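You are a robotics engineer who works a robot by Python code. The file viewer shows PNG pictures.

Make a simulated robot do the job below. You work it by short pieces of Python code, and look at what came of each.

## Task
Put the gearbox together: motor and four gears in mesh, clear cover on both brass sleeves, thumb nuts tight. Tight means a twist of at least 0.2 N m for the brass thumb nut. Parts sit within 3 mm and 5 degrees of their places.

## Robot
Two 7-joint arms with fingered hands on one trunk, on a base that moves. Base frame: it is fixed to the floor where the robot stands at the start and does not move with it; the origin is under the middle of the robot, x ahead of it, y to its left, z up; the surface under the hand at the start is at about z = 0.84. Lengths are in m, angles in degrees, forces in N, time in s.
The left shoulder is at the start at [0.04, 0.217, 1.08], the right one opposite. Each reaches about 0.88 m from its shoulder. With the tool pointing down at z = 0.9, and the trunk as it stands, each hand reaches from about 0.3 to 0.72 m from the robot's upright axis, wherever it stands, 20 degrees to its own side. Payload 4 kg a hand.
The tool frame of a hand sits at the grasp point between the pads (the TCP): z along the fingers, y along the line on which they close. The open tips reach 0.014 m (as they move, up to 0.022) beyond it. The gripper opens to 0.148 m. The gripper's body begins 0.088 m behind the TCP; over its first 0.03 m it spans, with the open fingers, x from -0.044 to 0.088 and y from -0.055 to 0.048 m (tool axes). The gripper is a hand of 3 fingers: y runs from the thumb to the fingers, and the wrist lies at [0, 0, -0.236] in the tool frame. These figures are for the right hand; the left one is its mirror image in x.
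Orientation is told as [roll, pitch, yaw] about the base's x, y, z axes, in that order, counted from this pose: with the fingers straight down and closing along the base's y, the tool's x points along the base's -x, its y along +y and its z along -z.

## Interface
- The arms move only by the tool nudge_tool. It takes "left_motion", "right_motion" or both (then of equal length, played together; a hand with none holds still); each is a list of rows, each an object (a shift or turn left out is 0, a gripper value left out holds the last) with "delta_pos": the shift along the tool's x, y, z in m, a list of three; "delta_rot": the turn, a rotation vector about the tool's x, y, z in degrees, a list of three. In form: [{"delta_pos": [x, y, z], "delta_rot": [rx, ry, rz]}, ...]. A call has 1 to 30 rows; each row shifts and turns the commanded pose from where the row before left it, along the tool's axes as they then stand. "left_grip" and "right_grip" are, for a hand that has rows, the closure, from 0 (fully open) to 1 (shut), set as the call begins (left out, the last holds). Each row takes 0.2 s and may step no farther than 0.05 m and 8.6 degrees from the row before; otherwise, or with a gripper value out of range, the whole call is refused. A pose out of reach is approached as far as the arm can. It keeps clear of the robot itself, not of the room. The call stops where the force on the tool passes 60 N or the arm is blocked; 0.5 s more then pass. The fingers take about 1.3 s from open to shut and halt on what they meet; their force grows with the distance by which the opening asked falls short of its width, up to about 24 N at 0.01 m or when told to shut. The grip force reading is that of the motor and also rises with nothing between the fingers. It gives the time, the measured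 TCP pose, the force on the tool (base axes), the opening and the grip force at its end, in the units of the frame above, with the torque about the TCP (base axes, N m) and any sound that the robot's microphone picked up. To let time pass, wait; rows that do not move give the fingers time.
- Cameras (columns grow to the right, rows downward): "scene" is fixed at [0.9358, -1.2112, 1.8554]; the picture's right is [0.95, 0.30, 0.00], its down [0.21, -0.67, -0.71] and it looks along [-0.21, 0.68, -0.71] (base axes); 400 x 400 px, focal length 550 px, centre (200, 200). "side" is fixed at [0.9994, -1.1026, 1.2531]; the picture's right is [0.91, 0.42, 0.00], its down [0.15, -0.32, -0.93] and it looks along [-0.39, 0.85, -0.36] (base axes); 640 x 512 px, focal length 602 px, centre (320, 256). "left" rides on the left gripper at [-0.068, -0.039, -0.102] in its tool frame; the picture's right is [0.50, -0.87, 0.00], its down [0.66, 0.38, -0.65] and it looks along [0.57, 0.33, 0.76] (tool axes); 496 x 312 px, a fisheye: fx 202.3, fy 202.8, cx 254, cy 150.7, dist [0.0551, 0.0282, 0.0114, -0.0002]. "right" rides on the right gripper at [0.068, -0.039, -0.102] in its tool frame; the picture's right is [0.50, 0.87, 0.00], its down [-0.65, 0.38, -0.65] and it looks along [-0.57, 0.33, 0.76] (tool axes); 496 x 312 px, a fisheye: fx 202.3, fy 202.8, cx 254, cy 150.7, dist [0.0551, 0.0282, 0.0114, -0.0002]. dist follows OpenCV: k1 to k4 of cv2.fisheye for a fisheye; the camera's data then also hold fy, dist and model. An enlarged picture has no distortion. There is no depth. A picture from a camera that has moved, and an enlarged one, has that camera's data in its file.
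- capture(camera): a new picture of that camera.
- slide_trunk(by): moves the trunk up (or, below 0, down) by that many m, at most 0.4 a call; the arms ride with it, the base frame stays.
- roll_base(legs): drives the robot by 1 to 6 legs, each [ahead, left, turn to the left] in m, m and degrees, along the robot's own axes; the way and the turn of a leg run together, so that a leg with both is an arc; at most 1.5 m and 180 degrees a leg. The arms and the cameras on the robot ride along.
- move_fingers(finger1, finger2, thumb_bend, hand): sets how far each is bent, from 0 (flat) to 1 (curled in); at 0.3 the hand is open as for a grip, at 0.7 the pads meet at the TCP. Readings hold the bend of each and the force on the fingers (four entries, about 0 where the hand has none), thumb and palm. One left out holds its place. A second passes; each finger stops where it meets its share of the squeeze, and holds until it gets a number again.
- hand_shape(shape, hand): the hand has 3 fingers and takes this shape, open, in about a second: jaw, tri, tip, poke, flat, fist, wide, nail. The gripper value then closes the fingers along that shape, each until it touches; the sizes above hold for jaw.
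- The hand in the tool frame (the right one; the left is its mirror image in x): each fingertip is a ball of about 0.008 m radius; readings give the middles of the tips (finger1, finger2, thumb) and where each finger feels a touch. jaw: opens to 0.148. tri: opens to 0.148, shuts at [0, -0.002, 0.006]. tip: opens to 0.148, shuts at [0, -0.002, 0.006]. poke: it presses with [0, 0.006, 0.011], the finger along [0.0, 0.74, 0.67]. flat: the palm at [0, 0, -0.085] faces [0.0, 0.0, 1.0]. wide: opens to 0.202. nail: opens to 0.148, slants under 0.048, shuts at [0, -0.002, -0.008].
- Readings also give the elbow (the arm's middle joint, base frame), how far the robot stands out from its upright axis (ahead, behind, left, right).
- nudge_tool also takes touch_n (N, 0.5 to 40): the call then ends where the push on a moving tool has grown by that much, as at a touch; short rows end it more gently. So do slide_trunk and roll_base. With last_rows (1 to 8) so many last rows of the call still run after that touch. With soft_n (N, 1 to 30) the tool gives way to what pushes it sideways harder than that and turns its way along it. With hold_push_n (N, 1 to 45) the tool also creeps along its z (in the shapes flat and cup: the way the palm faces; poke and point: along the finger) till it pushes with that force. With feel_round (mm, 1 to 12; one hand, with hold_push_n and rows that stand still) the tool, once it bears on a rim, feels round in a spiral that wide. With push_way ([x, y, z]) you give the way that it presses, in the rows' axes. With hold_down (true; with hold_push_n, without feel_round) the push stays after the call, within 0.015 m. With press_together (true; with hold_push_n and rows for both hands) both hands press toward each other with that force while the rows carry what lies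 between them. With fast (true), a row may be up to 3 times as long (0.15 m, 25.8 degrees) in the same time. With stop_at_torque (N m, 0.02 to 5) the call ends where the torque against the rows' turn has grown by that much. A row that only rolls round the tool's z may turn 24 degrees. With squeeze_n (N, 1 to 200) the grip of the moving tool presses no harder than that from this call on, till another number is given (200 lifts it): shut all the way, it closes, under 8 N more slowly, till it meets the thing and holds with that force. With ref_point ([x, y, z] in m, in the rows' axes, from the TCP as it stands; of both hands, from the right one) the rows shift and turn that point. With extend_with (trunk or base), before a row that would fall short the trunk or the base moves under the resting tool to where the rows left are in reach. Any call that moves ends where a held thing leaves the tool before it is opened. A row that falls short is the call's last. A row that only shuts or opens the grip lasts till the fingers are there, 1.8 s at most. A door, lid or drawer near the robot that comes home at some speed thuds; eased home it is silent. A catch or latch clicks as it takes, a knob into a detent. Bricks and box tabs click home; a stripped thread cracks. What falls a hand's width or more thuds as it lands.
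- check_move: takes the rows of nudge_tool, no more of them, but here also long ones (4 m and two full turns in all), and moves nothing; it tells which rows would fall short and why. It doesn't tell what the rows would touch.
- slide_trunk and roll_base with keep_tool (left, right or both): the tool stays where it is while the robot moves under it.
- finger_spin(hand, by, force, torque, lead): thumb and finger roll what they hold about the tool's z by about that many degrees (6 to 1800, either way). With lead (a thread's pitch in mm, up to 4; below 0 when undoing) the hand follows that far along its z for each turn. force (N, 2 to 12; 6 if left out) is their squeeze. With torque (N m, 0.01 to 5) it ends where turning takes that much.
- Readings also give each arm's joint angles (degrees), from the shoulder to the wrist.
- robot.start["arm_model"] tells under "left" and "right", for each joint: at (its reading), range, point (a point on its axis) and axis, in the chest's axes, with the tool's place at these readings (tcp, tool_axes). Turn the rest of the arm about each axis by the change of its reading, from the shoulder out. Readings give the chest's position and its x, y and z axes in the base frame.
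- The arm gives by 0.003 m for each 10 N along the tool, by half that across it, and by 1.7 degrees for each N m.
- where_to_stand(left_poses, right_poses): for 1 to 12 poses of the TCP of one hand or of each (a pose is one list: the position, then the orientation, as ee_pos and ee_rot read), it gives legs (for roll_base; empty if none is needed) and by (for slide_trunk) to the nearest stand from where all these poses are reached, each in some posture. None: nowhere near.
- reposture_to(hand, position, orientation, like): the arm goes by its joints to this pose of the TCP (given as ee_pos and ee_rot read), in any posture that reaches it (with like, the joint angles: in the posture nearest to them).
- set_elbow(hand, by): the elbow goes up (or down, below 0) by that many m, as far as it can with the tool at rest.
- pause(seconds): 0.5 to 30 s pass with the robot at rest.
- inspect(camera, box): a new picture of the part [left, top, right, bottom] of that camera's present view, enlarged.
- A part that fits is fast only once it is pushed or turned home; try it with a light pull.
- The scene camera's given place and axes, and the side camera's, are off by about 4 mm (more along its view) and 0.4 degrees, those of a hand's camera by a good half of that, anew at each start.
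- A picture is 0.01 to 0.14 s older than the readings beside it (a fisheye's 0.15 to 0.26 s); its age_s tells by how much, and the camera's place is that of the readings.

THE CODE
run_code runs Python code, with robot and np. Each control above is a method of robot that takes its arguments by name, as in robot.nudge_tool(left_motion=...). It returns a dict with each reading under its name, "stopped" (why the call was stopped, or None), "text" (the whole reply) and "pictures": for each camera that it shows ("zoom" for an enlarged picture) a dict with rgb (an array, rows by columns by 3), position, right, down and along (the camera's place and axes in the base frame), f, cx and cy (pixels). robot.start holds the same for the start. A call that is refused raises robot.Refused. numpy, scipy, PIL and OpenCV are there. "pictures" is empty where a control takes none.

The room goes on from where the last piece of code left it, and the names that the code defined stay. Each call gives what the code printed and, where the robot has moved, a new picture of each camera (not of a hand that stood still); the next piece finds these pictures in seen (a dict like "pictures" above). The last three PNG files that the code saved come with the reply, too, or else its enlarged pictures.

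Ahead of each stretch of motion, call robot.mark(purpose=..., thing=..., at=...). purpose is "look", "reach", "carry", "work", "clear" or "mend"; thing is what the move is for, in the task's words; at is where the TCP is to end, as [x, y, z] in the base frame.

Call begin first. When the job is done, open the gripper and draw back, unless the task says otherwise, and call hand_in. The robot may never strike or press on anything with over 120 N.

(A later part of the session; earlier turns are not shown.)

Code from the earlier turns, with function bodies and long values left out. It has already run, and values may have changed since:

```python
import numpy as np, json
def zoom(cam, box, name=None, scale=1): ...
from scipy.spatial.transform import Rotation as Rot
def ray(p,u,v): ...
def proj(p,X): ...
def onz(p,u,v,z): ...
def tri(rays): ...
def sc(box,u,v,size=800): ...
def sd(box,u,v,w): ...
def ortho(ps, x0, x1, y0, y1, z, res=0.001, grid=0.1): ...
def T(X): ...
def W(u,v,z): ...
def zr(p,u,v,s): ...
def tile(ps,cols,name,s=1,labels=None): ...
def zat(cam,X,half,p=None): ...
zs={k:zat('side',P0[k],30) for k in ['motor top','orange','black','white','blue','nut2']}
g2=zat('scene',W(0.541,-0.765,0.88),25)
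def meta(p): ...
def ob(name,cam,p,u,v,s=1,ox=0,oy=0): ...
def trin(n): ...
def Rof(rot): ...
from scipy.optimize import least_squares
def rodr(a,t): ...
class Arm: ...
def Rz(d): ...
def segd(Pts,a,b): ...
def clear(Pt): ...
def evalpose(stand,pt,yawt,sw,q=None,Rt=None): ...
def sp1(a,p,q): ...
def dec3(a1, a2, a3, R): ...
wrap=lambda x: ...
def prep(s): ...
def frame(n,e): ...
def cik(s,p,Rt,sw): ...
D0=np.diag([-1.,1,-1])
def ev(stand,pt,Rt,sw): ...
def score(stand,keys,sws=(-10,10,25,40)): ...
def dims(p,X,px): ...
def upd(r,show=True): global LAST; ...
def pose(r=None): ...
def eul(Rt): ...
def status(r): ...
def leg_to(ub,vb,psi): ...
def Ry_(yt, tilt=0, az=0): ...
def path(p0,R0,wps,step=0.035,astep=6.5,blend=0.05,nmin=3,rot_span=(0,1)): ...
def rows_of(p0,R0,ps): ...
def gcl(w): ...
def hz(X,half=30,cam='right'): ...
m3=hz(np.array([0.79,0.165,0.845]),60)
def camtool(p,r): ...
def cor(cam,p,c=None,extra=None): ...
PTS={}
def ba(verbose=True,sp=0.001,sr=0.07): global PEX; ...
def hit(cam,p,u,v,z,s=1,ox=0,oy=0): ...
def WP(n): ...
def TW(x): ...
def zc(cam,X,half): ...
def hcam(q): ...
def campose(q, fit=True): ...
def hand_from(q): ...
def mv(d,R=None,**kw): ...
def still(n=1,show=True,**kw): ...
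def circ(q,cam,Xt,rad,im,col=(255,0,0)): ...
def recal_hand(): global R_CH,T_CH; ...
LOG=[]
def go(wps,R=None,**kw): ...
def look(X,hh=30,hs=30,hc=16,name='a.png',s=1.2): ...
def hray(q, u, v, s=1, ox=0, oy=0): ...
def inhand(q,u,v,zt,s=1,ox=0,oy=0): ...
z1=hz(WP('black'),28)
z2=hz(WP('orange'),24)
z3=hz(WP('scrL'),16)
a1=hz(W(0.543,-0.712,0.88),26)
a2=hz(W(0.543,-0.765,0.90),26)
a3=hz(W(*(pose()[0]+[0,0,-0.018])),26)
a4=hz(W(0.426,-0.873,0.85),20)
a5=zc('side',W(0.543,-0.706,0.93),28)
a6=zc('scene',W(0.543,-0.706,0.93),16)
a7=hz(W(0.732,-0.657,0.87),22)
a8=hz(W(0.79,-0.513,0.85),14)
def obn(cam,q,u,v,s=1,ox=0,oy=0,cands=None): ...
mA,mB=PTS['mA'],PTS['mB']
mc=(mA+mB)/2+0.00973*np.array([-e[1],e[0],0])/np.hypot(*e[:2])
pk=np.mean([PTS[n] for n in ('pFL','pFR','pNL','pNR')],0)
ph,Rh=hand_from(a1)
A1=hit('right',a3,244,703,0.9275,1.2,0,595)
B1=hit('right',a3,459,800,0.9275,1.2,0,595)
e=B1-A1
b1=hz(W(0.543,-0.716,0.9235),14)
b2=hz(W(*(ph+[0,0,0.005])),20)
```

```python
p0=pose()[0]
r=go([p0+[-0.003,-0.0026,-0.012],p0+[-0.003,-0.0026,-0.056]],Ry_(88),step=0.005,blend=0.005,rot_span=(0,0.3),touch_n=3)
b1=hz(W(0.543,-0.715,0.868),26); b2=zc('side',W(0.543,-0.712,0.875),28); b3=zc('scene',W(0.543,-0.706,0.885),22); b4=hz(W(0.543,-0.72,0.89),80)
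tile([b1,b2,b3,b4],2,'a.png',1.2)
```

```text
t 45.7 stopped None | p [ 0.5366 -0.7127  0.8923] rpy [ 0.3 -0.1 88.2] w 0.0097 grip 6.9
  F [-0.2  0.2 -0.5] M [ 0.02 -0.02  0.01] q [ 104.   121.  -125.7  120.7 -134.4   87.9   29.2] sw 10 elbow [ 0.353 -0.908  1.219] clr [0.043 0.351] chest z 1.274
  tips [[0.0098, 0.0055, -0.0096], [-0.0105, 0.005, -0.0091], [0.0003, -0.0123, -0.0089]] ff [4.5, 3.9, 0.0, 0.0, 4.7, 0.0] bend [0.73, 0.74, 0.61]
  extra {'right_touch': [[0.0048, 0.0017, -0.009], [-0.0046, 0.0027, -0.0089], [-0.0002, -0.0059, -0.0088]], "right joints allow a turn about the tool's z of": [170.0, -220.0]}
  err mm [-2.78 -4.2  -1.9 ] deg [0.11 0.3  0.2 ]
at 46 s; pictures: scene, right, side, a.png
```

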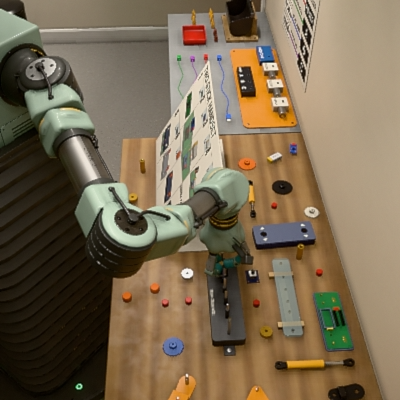

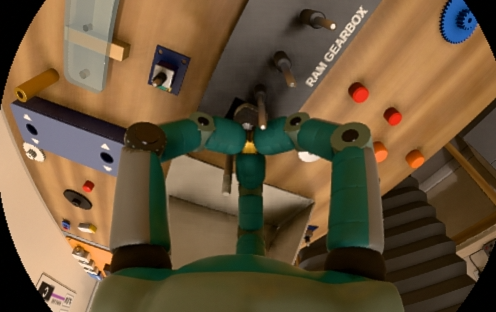

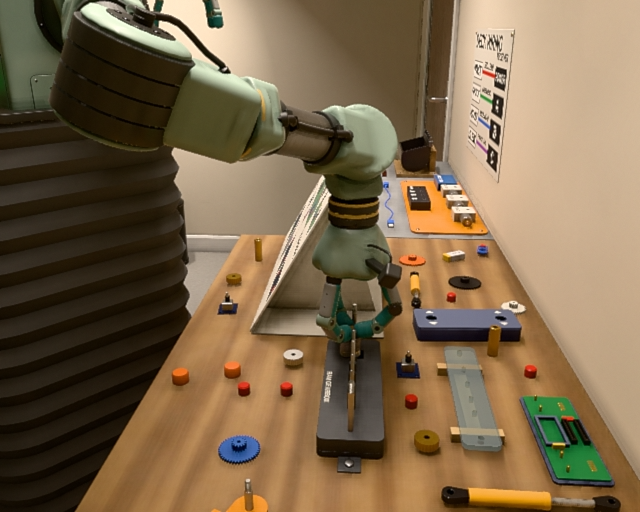

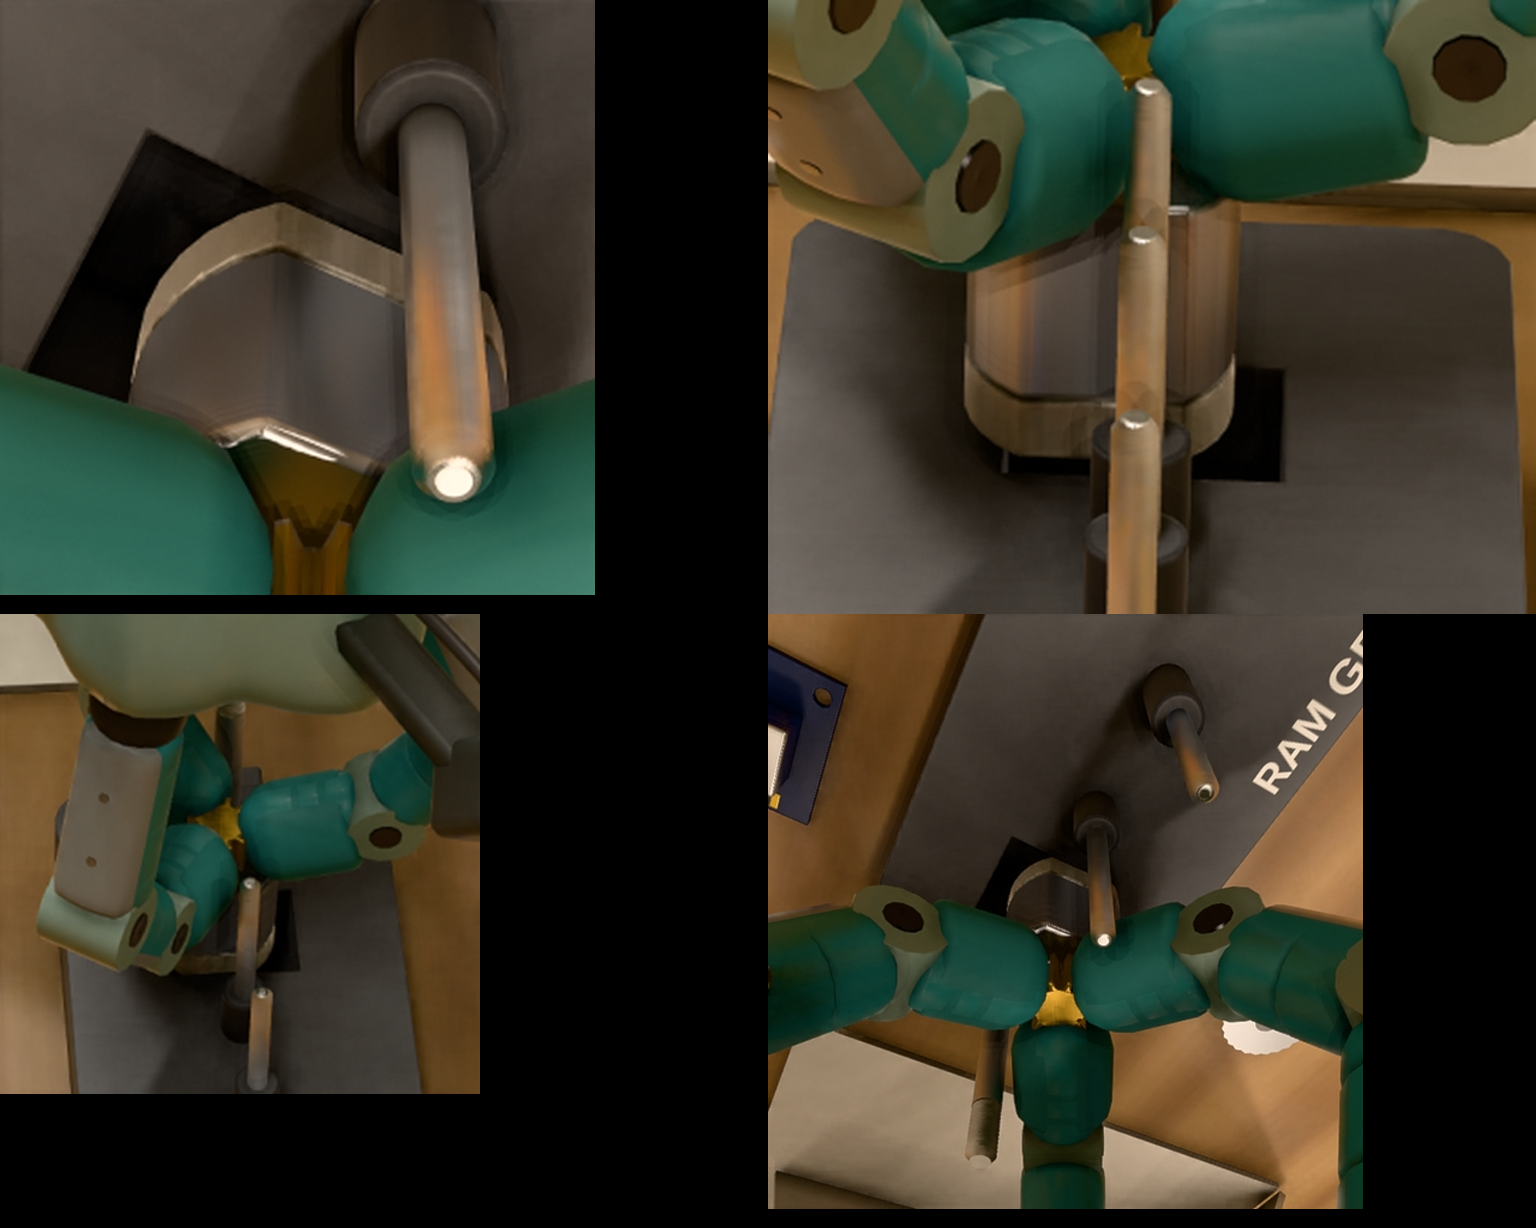

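```python
def resect(obs,verbose=True):
    # obs: (point name or xyz, picture, u, v) of one hand pose; fits that pose's small offset
    def res(x):
        o=[]
        for n,q,u,v in obs:
            oo,d=ray(cor('right',q,extra=x),u,v); X=WP(n) if isinstance(n,str) else W(*n); o+=list(np.cross(X-oo,d)/0.00012)
        return np.r_[o,x[:3]/0.001,x[3:]/np.radians(0.07)]
    s=least_squares(res,np.zeros(6),x_scale=0.001); PEX[tuple(np.round(obs[0][1]['position'],4))]=s.x
    if verbose: print('pose fix',np.round(T(s.x[:3])*1000,2),np.round(np.degrees(s.x[3:]),2),'res mm',np.round(np.linalg.norm(s.fun[:-6].reshape(-1,3),axis=1)*0.12,2))
    return hand_from(obs[0][1])
def O(n,q,u,v,s=1,ox=0,oy=0): return (n,q,(u-ox)/s,(v-oy)/s)
mh=np.array([0.0006,-0.0004,0.0283]); ph0,Rh0=hand_from(a1); mh=Rh0.T@(mc-ph0); mAh=Rh0.T@(mA-ph0)
ph,Rh=resect([O('pNR',b1,147,128,1.2),O('s1',b1,454,480,1.2),O('s2',b4,1205,792,1.2,768,614),O('studF',b4,980,1162,1.2,768,614)])
mb=ph+Rh@mh; print('hand',ph,'motor bottom',mb,'to pocket',(pk-mb)*1000)
print('A pred',proj(hcam(b1),W(*(ph+Rh@mAh)))*1.2,'seen (280,202)')
print('side pred centre',proj(cor('side',b2),W(*(mb+[0,0,0.003])))*1.2+[768,0],'seen x 1100')
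def fclear(ph,yt):
    o=[]
    for n,r_ in (('studF',0.003),('s1',0.002),('s2',0.002),('s3',0.002),('s4',0.002),('studN',0.003)):
        d=(PTS[n]-ph)[:2]; best=9
        for a in (30,150,270):
            e=np.array([np.cos(np.radians(a+yt)),np.sin(np.radians(a+yt))]); t=np.clip(d@e,0.012,0.06); best=min(best,np.linalg.norm(d-t*e)-r_)
        o.append((n,round(best*1000,1)))
    return o
print(fclear(ph,88.2),fclear(ph+pk-mb,88.2))
```

```text
pose fix [ 0.42  0.92 -0.85] [-0.01  0.03 -0.04] res mm [0.12 0.04 0.09 0.18]
hand [ 0.5384 -0.71    0.8931] motor bottom [ 0.5386 -0.7106  0.865 ] to pocket [ 4.2909  2.1975 -2.813 ]
A pred [281.6433 200.2897] seen (280,202)
side pred centre [1099.1133  376.6353] seen x 1100
[('studF', np.float64(12.3)), ('s1', np.float64(13.6)), ('s2', np.float64(27.8)), ('s3', np.float64(44.7)), ('s4', np.float64(70.8)), ('studN', np.float64(106.2))] [('studF', np.float64(7.5)), ('s1', np.float64(11.1)), ('s2', np.float64(25.3)), ('s3', np.float64(43.1)), ('s4', np.float64(70.8)), ('studN', np.float64(107.0))]
at 46 s; pictures: none, as the robot has not moved
```

```python
r=mv([0.0040,0.0019,-0.0005],still=2)
b1=hz(W(0.543,-0.715,0.868),26); b2=zc('side',W(0.543,-0.712,0.875),28); b4=hz(W(0.543,-0.72,0.89),80)
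tile([b1,b2,b4],3,'a.png',1)
```

```text
t 46.7 stopped None | p [ 0.5432 -0.7093  0.8938] rpy [ 0.3 -0.1 88.2] w 0.0097 grip 6.4
  F [-0.6 -0.8 -0.8] M [ 0.02  0.   -0.01] q [ 104.4  120.  -125.9  119.9 -133.9   87.8   29.3] sw 10 elbow [ 0.362 -0.906  1.219] clr [0.039 0.346] chest z 1.274
  tips [[0.0098, 0.0055, -0.0096], [-0.0088, 0.0065, -0.009], [0.0003, -0.0123, -0.0089]] ff [5.1, 4.9, 0.0, 0.0, 4.5, 0.0] bend [0.73, 0.74, 0.61]
  extra {'left_mean force': [0.17, -0.4, 0.4], 'right_mean force': [-0.51, -1.0, -0.59], 'right_touch': [[0.005, 0.0018, -0.009], [-0.0085, 0.0028, -0.0097], [-0.0006, -0.0055, -0.009]], "right joints allow a turn about the tool's z of": [170.0, -220.0]}
  err mm [2.62 1.48 2.  ] deg [0. 0. 0.]
at 47 s; pictures: scene, right, side, a.png
```

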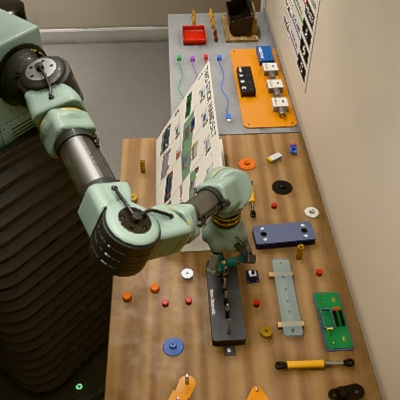

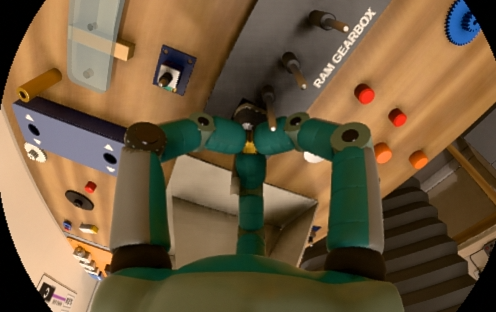

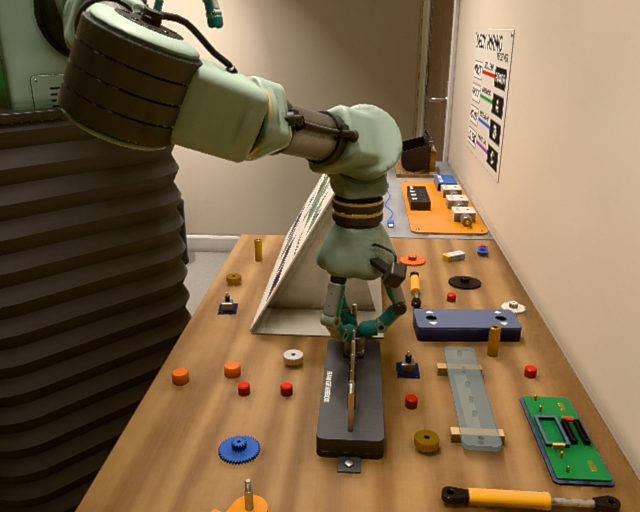

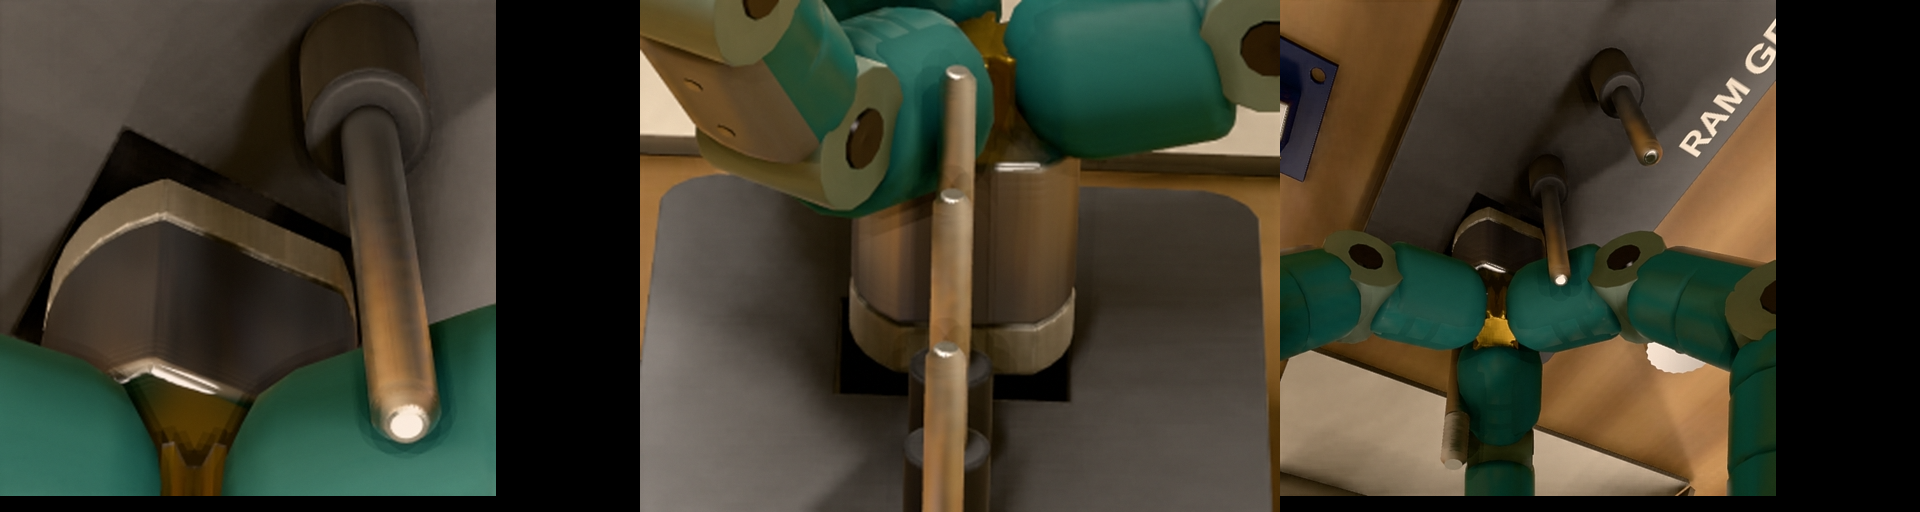

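```python
ph,Rh=resect([O('pNR',b1,123,126),O('s1',b1,407,424),O('s2',b4,1651,156,1,1280,0),O('studF',b4,1453,463,1,1280,0)])
mb=ph+Rh@mh; print('hand',ph,'motor bottom',mb,'to pocket',(pk-mb)*1000)
print('A pred',proj(hcam(b1),W(*(ph+Rh@mAh))),'seen (166,179)')
print('side pred centre',proj(cor('side',b2),W(*(mb+[0,0,0.003])))+[640,0],'seen x 962', fclear(ph,88.2))
zA=(ph+Rh@mAh)[2]; A1=hit('right',b1,166,179,zA); B1=hit('right',b1,339,254,zA); e=B1-A1; print(A1,B1,np.degrees(np.arctan2(-e[1],-e[0])))
print([hit('side',b2,u,v,0.8622,1,640,0) for u,v in ((835,394),(1071,402))], hit('side',b2,1034,375,zA,1,640,0))
```

```text
pose fix [ 1.04  0.4  -1.87] [-0.05  0.01 -0.04] res mm [0.13 0.07 0.09 0.11]
hand [ 0.5431 -0.7078  0.8924] motor bottom [ 0.5434 -0.7085  0.8643] to pocket [-0.499   0.052  -2.1507]
A pred [168.2028 176.4081] seen (166,179)
side pred centre [959.2074 310.8858] seen x 962 [('studF', np.float64(7.0)), ('s1', np.float64(10.7)), ('s2', np.float64(24.8)), ('s3', np.float64(42.7)), ('s4', np.float64(70.5)), ('studN', np.float64(106.8))]
[ 0.5514 -0.7177  0.8643] [ 0.5362 -0.7183  0.8643] 2.3750377347915994
[array([ 0.5299, -0.7187,  0.8622]), array([ 0.5559, -0.7187,  0.8622])] [ 0.5518 -0.7168  0.8643]
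at 47 s; pictures: none, as the robot has not moved
```

```python
p0=pose()[0]
r=go([p0+[-0.0007,0,-0.0008],p0+[-0.0007,0,-0.023]],step=0.0016,blend=0.001,touch_n=5)
b1=hz(W(0.543,-0.715,0.868),26); b2=zc('side',W(0.543,-0.712,0.875),28); b4=hz(W(0.543,-0.72,0.88),80)
tile([b1,b2,b4],3,'a.png',1)
```

```text
t 50.8 stopped stopped in row 17 (right hand): the force on the tool changed by as much as was asked; the commanded pose now lies on the row's line, as far along as the tool got | p [ 0.5424 -0.7108  0.8737] rpy [ 0.3 -0.1 88.2] w 0.0104 grip 10.0
  F [-0.8 -1.5  2.2] M [-0.   -0.03  0.06] q [ 106.8  119.8 -130.7  118.3 -134.9   85.1   30.3] sw 11 elbow [ 0.363 -0.901  1.208] clr [0.037 0.344] chest z 1.272
  tips [[0.0097, 0.005, -0.0104], [-0.0086, 0.0048, -0.0105], [0.0002, -0.0116, -0.0098]] ff [6.8, 7.2, 0.0, 0.0, 7.4, 0.0] bend [0.74, 0.74, 0.61]
  extra {'right_touch': [[0.0051, 0.002, -0.0094], [-0.006, 0.0017, -0.0087], [0.0004, -0.0069, -0.0093]], "right joints allow a turn about the tool's z of": [170.0, -220.0], 'stopped in row 17 (right hand)': "the force on the tool changed by as much as was asked; the commanded pose now lies on the row's line, as far along as the tool got"}
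  err mm [-0.18 -1.48  2.9 ] deg [0. 0. 0.]
at 51 s; pictures: scene, right, side, a.png
```

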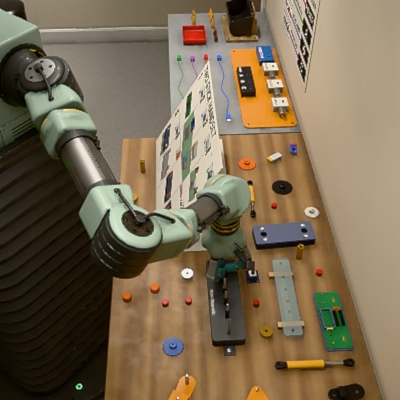

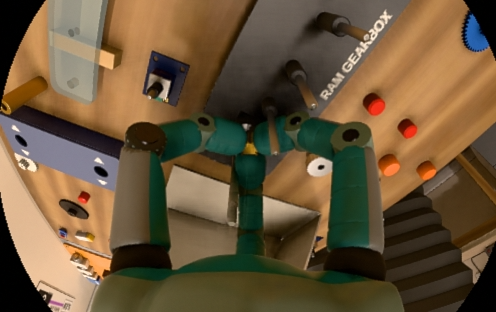

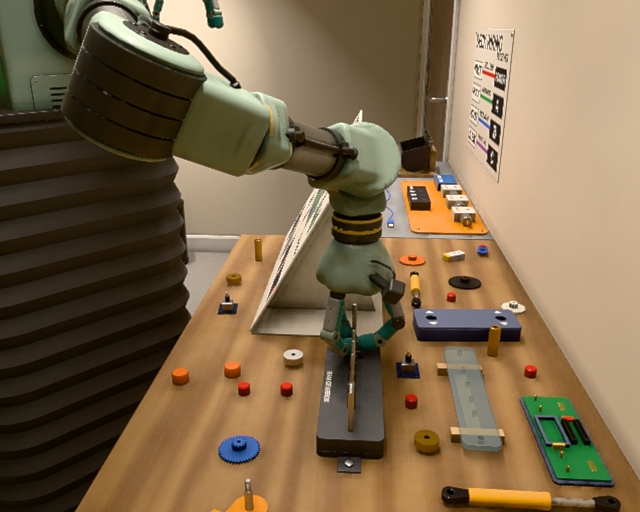

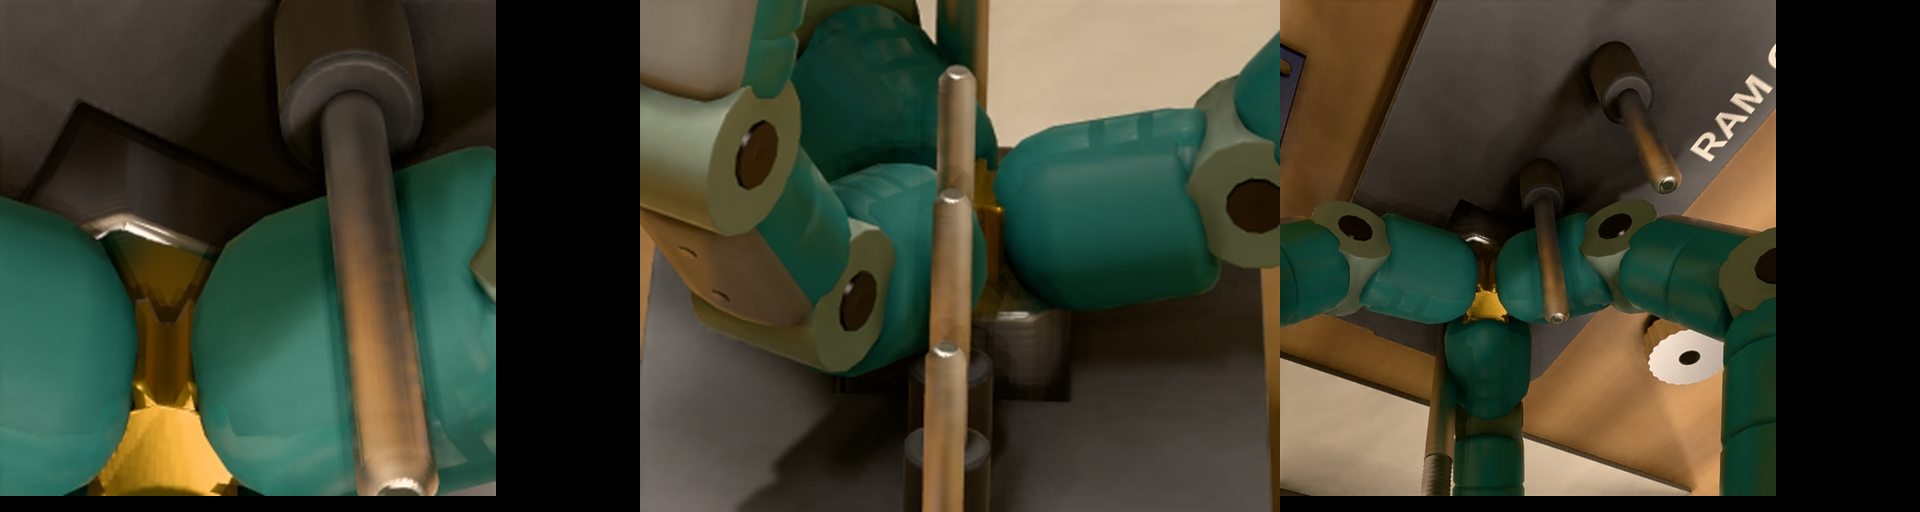

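```python
robot.mark(purpose='clear',thing='motor',at=W(0.542,-0.709,0.95).tolist())
r=still(1,right_grip=gcl(0.021),show=False)
p0=pose()[0]
r=go([p0+[-0.0015,-0.0005,0.006],p0+[-0.0015,-0.0005,0.078]],step=0.014,blend=0.003)
b1=hz(W(0.543,-0.713,0.875),26); b2=zc('side',W(0.543,-0.712,0.878),28); b3=zc('scene',W(0.543,-0.712,0.875),16); b4=hz(W(0.543,-0.76,0.89),40)
tile([b1,b2,b3,b4],2,'a.png',1.2)
ob('poster','right',m3,141,1123,1.2,0,595)
pz=zc('side',W(0.835,-0.128,0.947),20); pz2=zc('scene',W(0.835,-0.128,0.947),14); tile([pz,pz2],2,'b.png')
print([hit('right',a8,u,v,0.8405,1.2,768,614) for u,v in ((768,655),(1008,1208))])
```

```text
t 53.9 stopped None | p [ 0.5402 -0.7105  0.9502] rpy [ 0.3 -0.1 88.2] w 0.0203 grip 0.1
  F [-0.   0.5  0.4] M [0.01 0.01 0.03] q [  98.3  121.7 -110.9  124.6 -131.    97.4   25.3] sw 5 elbow [ 0.35  -0.912  1.236] clr [0.069 0.354] chest z 1.2715
  tips [[0.0154, 0.0096, -0.0089], [-0.0167, 0.0083, -0.0079], [-0.0002, -0.0179, -0.0085]] ff [0.0, 0.0, 0.0, 0.1, 0.0, 0.1] bend [0.7, 0.7, 0.58]
  extra {"right joints allow a turn about the tool's z of": [170.0, -210.0]}
  err mm [-1.31 -1.   -1.5 ] deg [0. 0. 0.]
[array([ 0.8257, -0.5266,  0.8405]), array([ 0.8256, -0.4285,  0.8405])]
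at 54 s; pictures: scene, right, side, a.png, b.png
```

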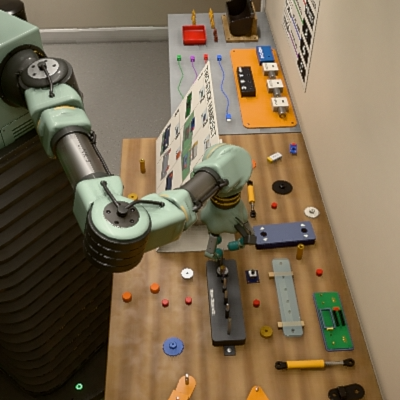

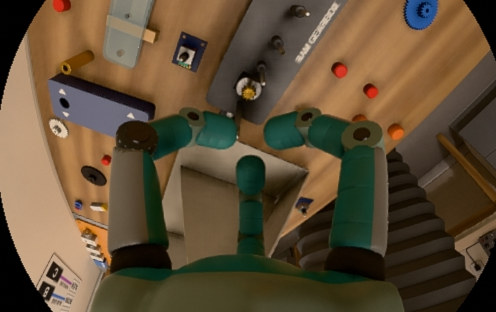

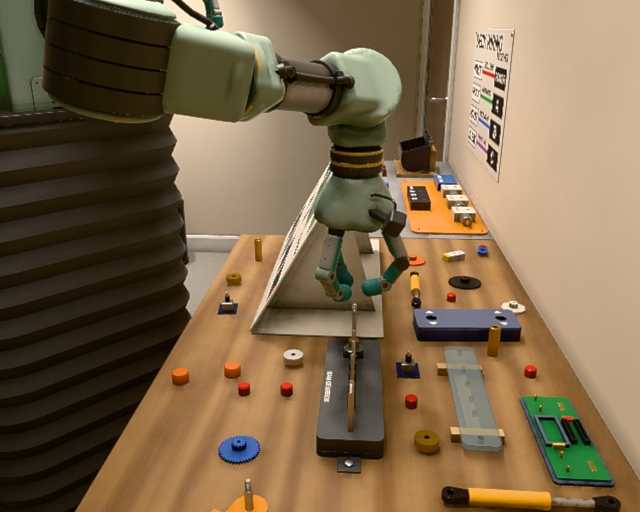

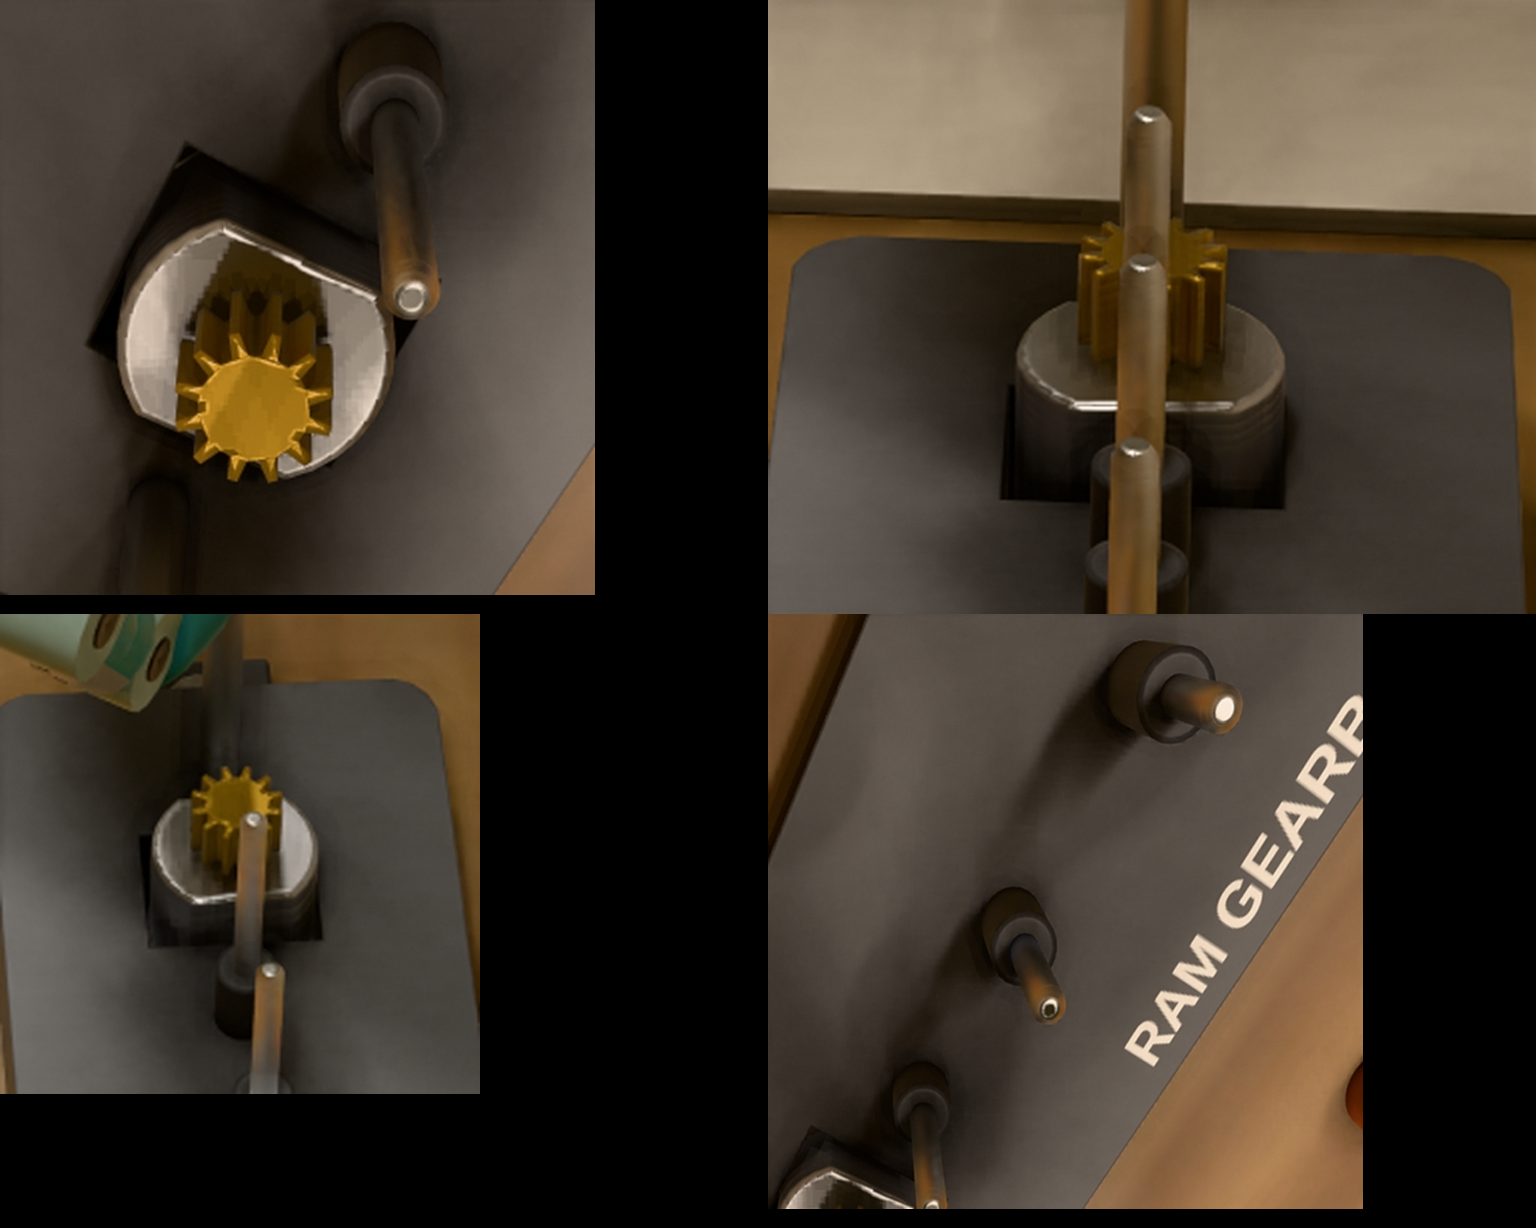

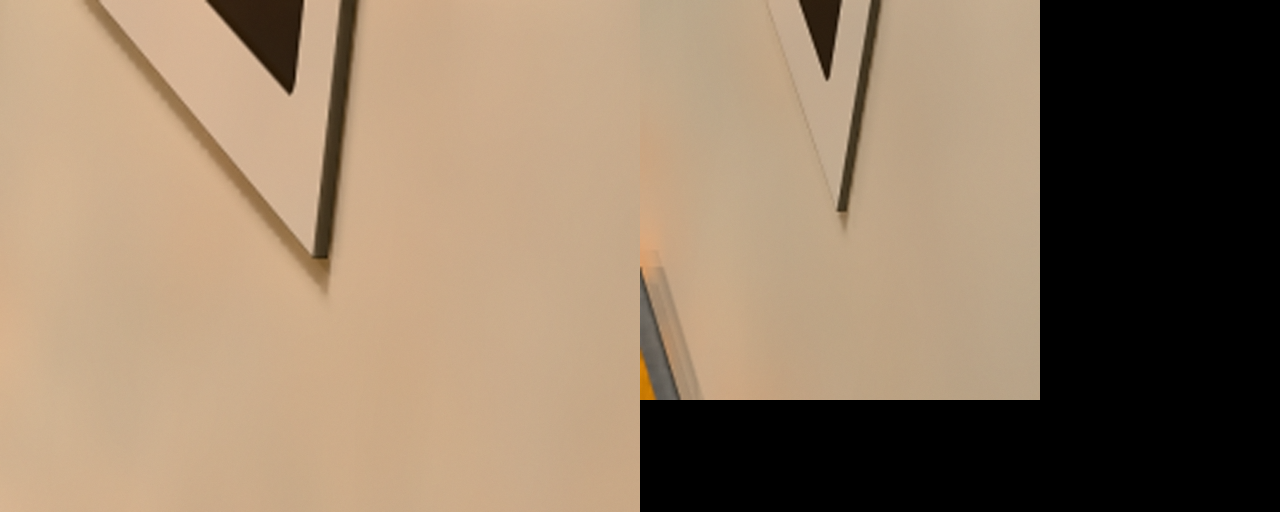

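```python
ob('pinion','right',b1,254,407,1.2); ob('s1','right',b1,411,297,1.2); ob('pNR','right',b1,186,142,1.2); ob('pFR','right',b1,87,346,1.2)
ob('s2','right',b4,1049,1008,1.2,768,614); ob('s3','right',b4,1225,708,1.2,768,614)
ob('pinion','scene',b3,236,800,1.2,0,614); ob('pinion','side',b2,1153,247,1.2,768,0)
ob('poster','side',pz,312,258); ob('poster','scene',pz2,837,211,1,640,0)
ba(False); recal_hand()
for n in ('pinion','s1','s2','s3','s4','studF','studN','poster','white','blue','orange','black'): print(n,PTS[n])
def zon(cam,q,u,v,xy,s=1,ox=0,oy=0):
    c=hcam(q) if cam=='right' else cor(cam,q); o,d=ray(c,(u-ox)/s,(v-oy)/s); o,d=T(o),T(d)
    t=((np.array(xy[:2])-o[:2])@d[:2])/(d[:2]@d[:2]); return o+t*d
print('sp1',zon('side',b2,1141,465,PTS['s1'],1.2,768,0),zon('right',b1,392,118,PTS['s1'],1.2))
print('sp2',zon('side',b2,1137,562,PTS['s2'],1.2,768,0),zon('scene',g2,894,262,PTS['s2'],1.5,600,0))
print('sp3',zon('scene',g2,912,387,PTS['s3'],1.5,600,0),'sp4',zon('scene',g2,930,528,PTS['s4'],1.5,600,0))
for yt in (262,270,277):
    r_=ev((0.0263,-0.4605,48.5,1.272),(0.787,-0.514,0.845),Ry_(yt,4,180),28); print(yt,np.round(r_[0]),np.round(r_[2],3))
```

```text
hand centre [-0.0013  0.0004]
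pinion [ 0.5431 -0.7085  0.8836]
s1 [ 0.5425 -0.7322  0.9099]
s2 [ 0.5424 -0.7593  0.9098]
s3 [ 0.5423 -0.7907  0.9101]
s4 [ 0.5422 -0.8241  0.9098]
studF [ 0.5427 -0.6859  0.9214]
studN [ 0.5421 -0.8639  0.9216]
poster [ 0.8311 -0.1376  0.9495]
white [ 0.7894 -0.5138  0.8512]
blue [ 0.4266 -0.875   0.8507]
orange [ 0.6473 -0.3173  0.8511]
black [ 0.7299 -0.4161  0.8509]
sp1 [ 0.5425 -0.7322  0.8744] [ 0.5426 -0.7322  0.873 ]
sp2 [ 0.5425 -0.7593  0.8806] [ 0.5423 -0.7593  0.8808]
sp3 [ 0.5424 -0.7907  0.8868] sp4 [ 0.5422 -0.8241  0.8926]
262 [  76.   63. -110.   57.  -98.   66. -148.] [0.027 0.132]
270 [  76.   63. -110.   57.  -98.   66. -156.] [0.027 0.132]
277 [  76.   63. -110.   57.  -98.   66. -163.] [0.027 0.132]
at 54 s; pictures: none, as the robot has not moved
```

```python
robot.mark(purpose='reach',thing='white gear',at=W(0.789,-0.514,0.843).tolist())
wp=[(0.695,-0.705,0.96),(0.70,-0.58,0.955),(0.725,-0.52,0.945)]
go(wp,Ry_(266),check=True,astep=7.5,blend=0.07)
r=go(wp,Ry_(266),astep=7.5,blend=0.07)
c1=hz(WP('white'),24); c2=hz(WP('black'),28); c3=zc('side',W(0.75,-0.52,1.08),110)
tile([c1,c2,c3],3,'a.png',1)
```

```text
26 rows every row is in reach
right fingertips at the last pose, as now bent (base frame): [[0.868, -0.213, 0.954], [0.877, -0.243, 0.954], [0.846, -0.235, 0.954]]
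t 59.5 stopped None | p [ 0.7253 -0.5205  0.9457] rpy [  0.3  -0.3 -94.5] w 0.0203 grip 0.0
  F [0.1 0.5 0.5] M [ 0.01 -0.01  0.  ] q [  84.    77.9 -100.    86.  -116.5   88.  -144.5] sw 12 elbow [ 0.547 -0.73   1.262] clr [0.071 0.159] chest z 1.2749
  tips [[0.0154, 0.0096, -0.0089], [-0.0167, 0.0083, -0.0079], [-0.0002, -0.0179, -0.0085]] ff [0.0, 0.0, 0.1, 0.0, 0.0, 0.0] bend [0.7, 0.7, 0.58]
  extra {"right joints allow a turn about the tool's z of": [320.0, -30.0]}
  err mm [ 0.34 -0.49  0.7 ] deg [-0.32 -0.28 -0.5 ]
at 59 s; pictures: scene, right, side, a.png
```

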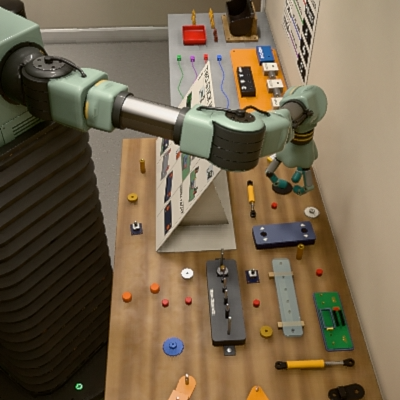

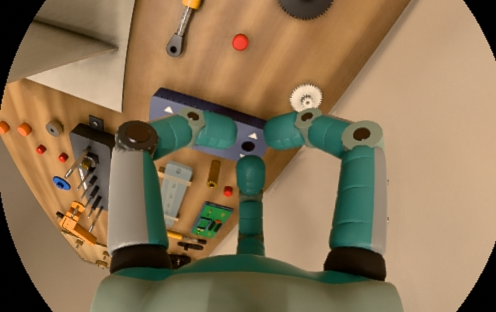

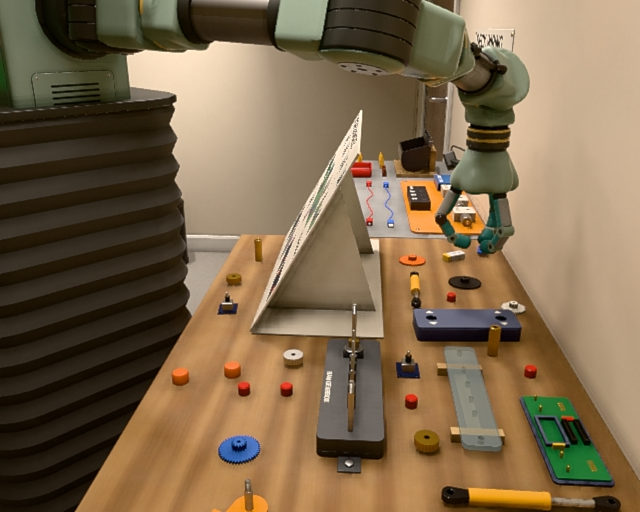

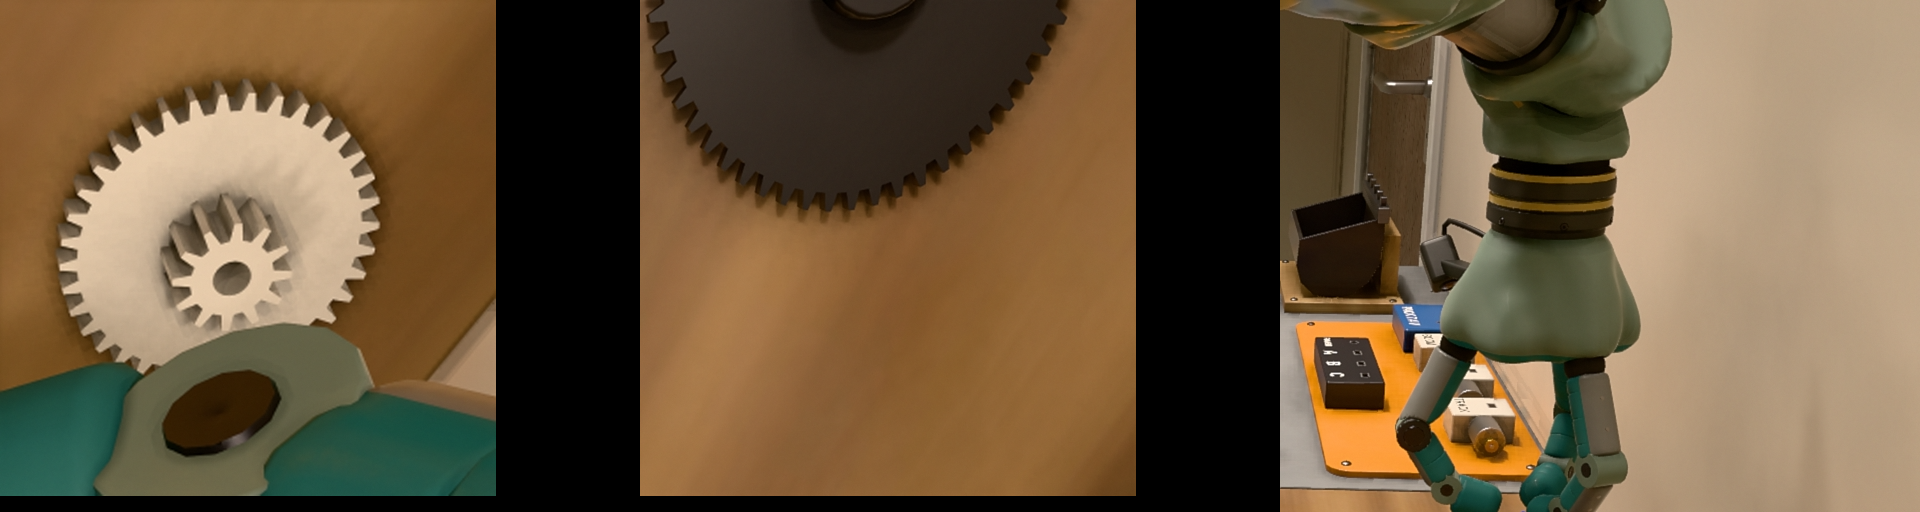

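```python
d1=zc('scene',W(0.78,-0.55,0.855),20); d2=zc('side',W(0.78,-0.55,0.855),40); d3=hz(W(0.745,-0.57,0.865),36)
tile([d1,d2,d3],3,'a.png',1)
ob('white','right',c1,231,278); ba(False); recal_hand(); print(PTS['white'])
```

```text
hand centre [-0.0011 -0.0001]
[ 0.7898 -0.5142  0.8517]
at 59 s; pictures: a.png
```

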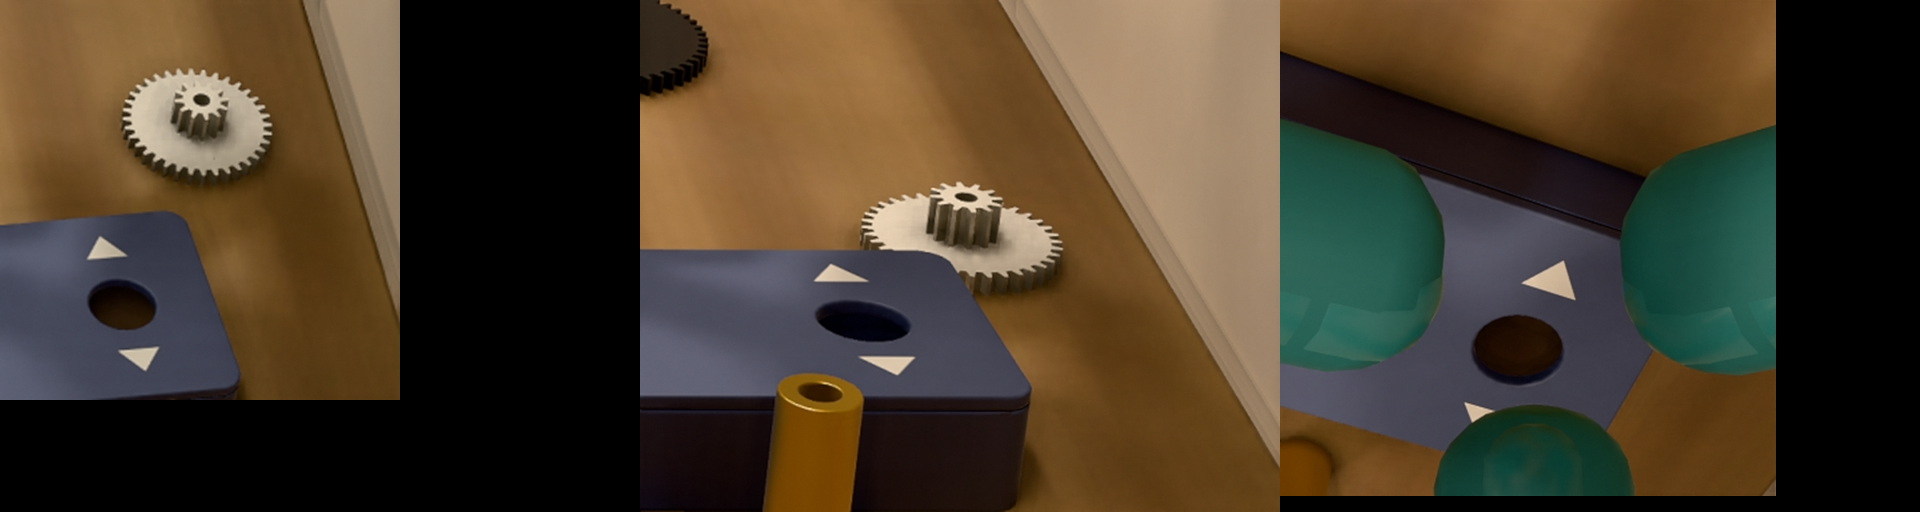

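```python
ob('white','scene',d1,202,100)
r=upd(robot.set_elbow(hand='right',by=0.05))
r=go([(0.775,-0.5145,0.89),(0.785,-0.5143,0.866)],Ry_(270,5,180),step=0.016,rot_span=(0,0.6),width=0.020)
y1,y2,y3=look(PTS['white'],hh=30,hs=40,hc=20,s=1)
y4=zc('side',W(0.80,-0.515,0.97),90); y5=zc('scene',W(0.80,-0.515,0.97),50); tile([y4,y5],2,'b.png',1.3)
```

```text
t 61.1 stopped None | p [ 0.7254 -0.5202  0.9457] rpy [  0.3  -0.3 -94.5] w 0.0203 grip 0.0
  F [0.2 0.5 0.5] M [-0.04 -0.01 -0.01] q [ 116.8   72.4 -145.1   86.   -99.6   72.4 -139.9] sw 29 elbow [ 0.557 -0.708  1.312] clr [0.103 0.154] chest z 1.2746
  tips [[0.0154, 0.0096, -0.0089], [-0.0167, 0.0083, -0.0079], [-0.0002, -0.0179, -0.0085]] ff [0.0, 0.1, 0.1, 0.0, 0.1, 0.1] bend [0.7, 0.7, 0.58]
t 63.5 stopped None | p [ 0.7868 -0.514   0.8648] rpy [  4.9   0.  -89.9] w 0.0203 grip 0.0
  F [ 0.1 -0.  -0.2] M [ 0.01  0.01 -0.03] q [  86.1   66.3 -121.5   65.8  -97.    63.1 -150.5] sw 31 elbow [ 0.572 -0.664  1.246] clr [0.051 0.13 ] chest z 1.273
  tips [[0.0156, 0.009, -0.0076], [-0.0167, 0.0083, -0.0079], [-0.0002, -0.0179, -0.0085]] ff [0.0, 0.2, 0.1, 0.1, 0.1, 0.0] bend [0.7, 0.7, 0.58]
  extra {"right joints allow a turn about the tool's z of": [320.0, -20.0]}
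  err mm [ 1.81  0.3  -1.2 ] deg [-0.   0.1  0.1]
at 64 s; pictures: scene, right, side, a.png, b.png
```

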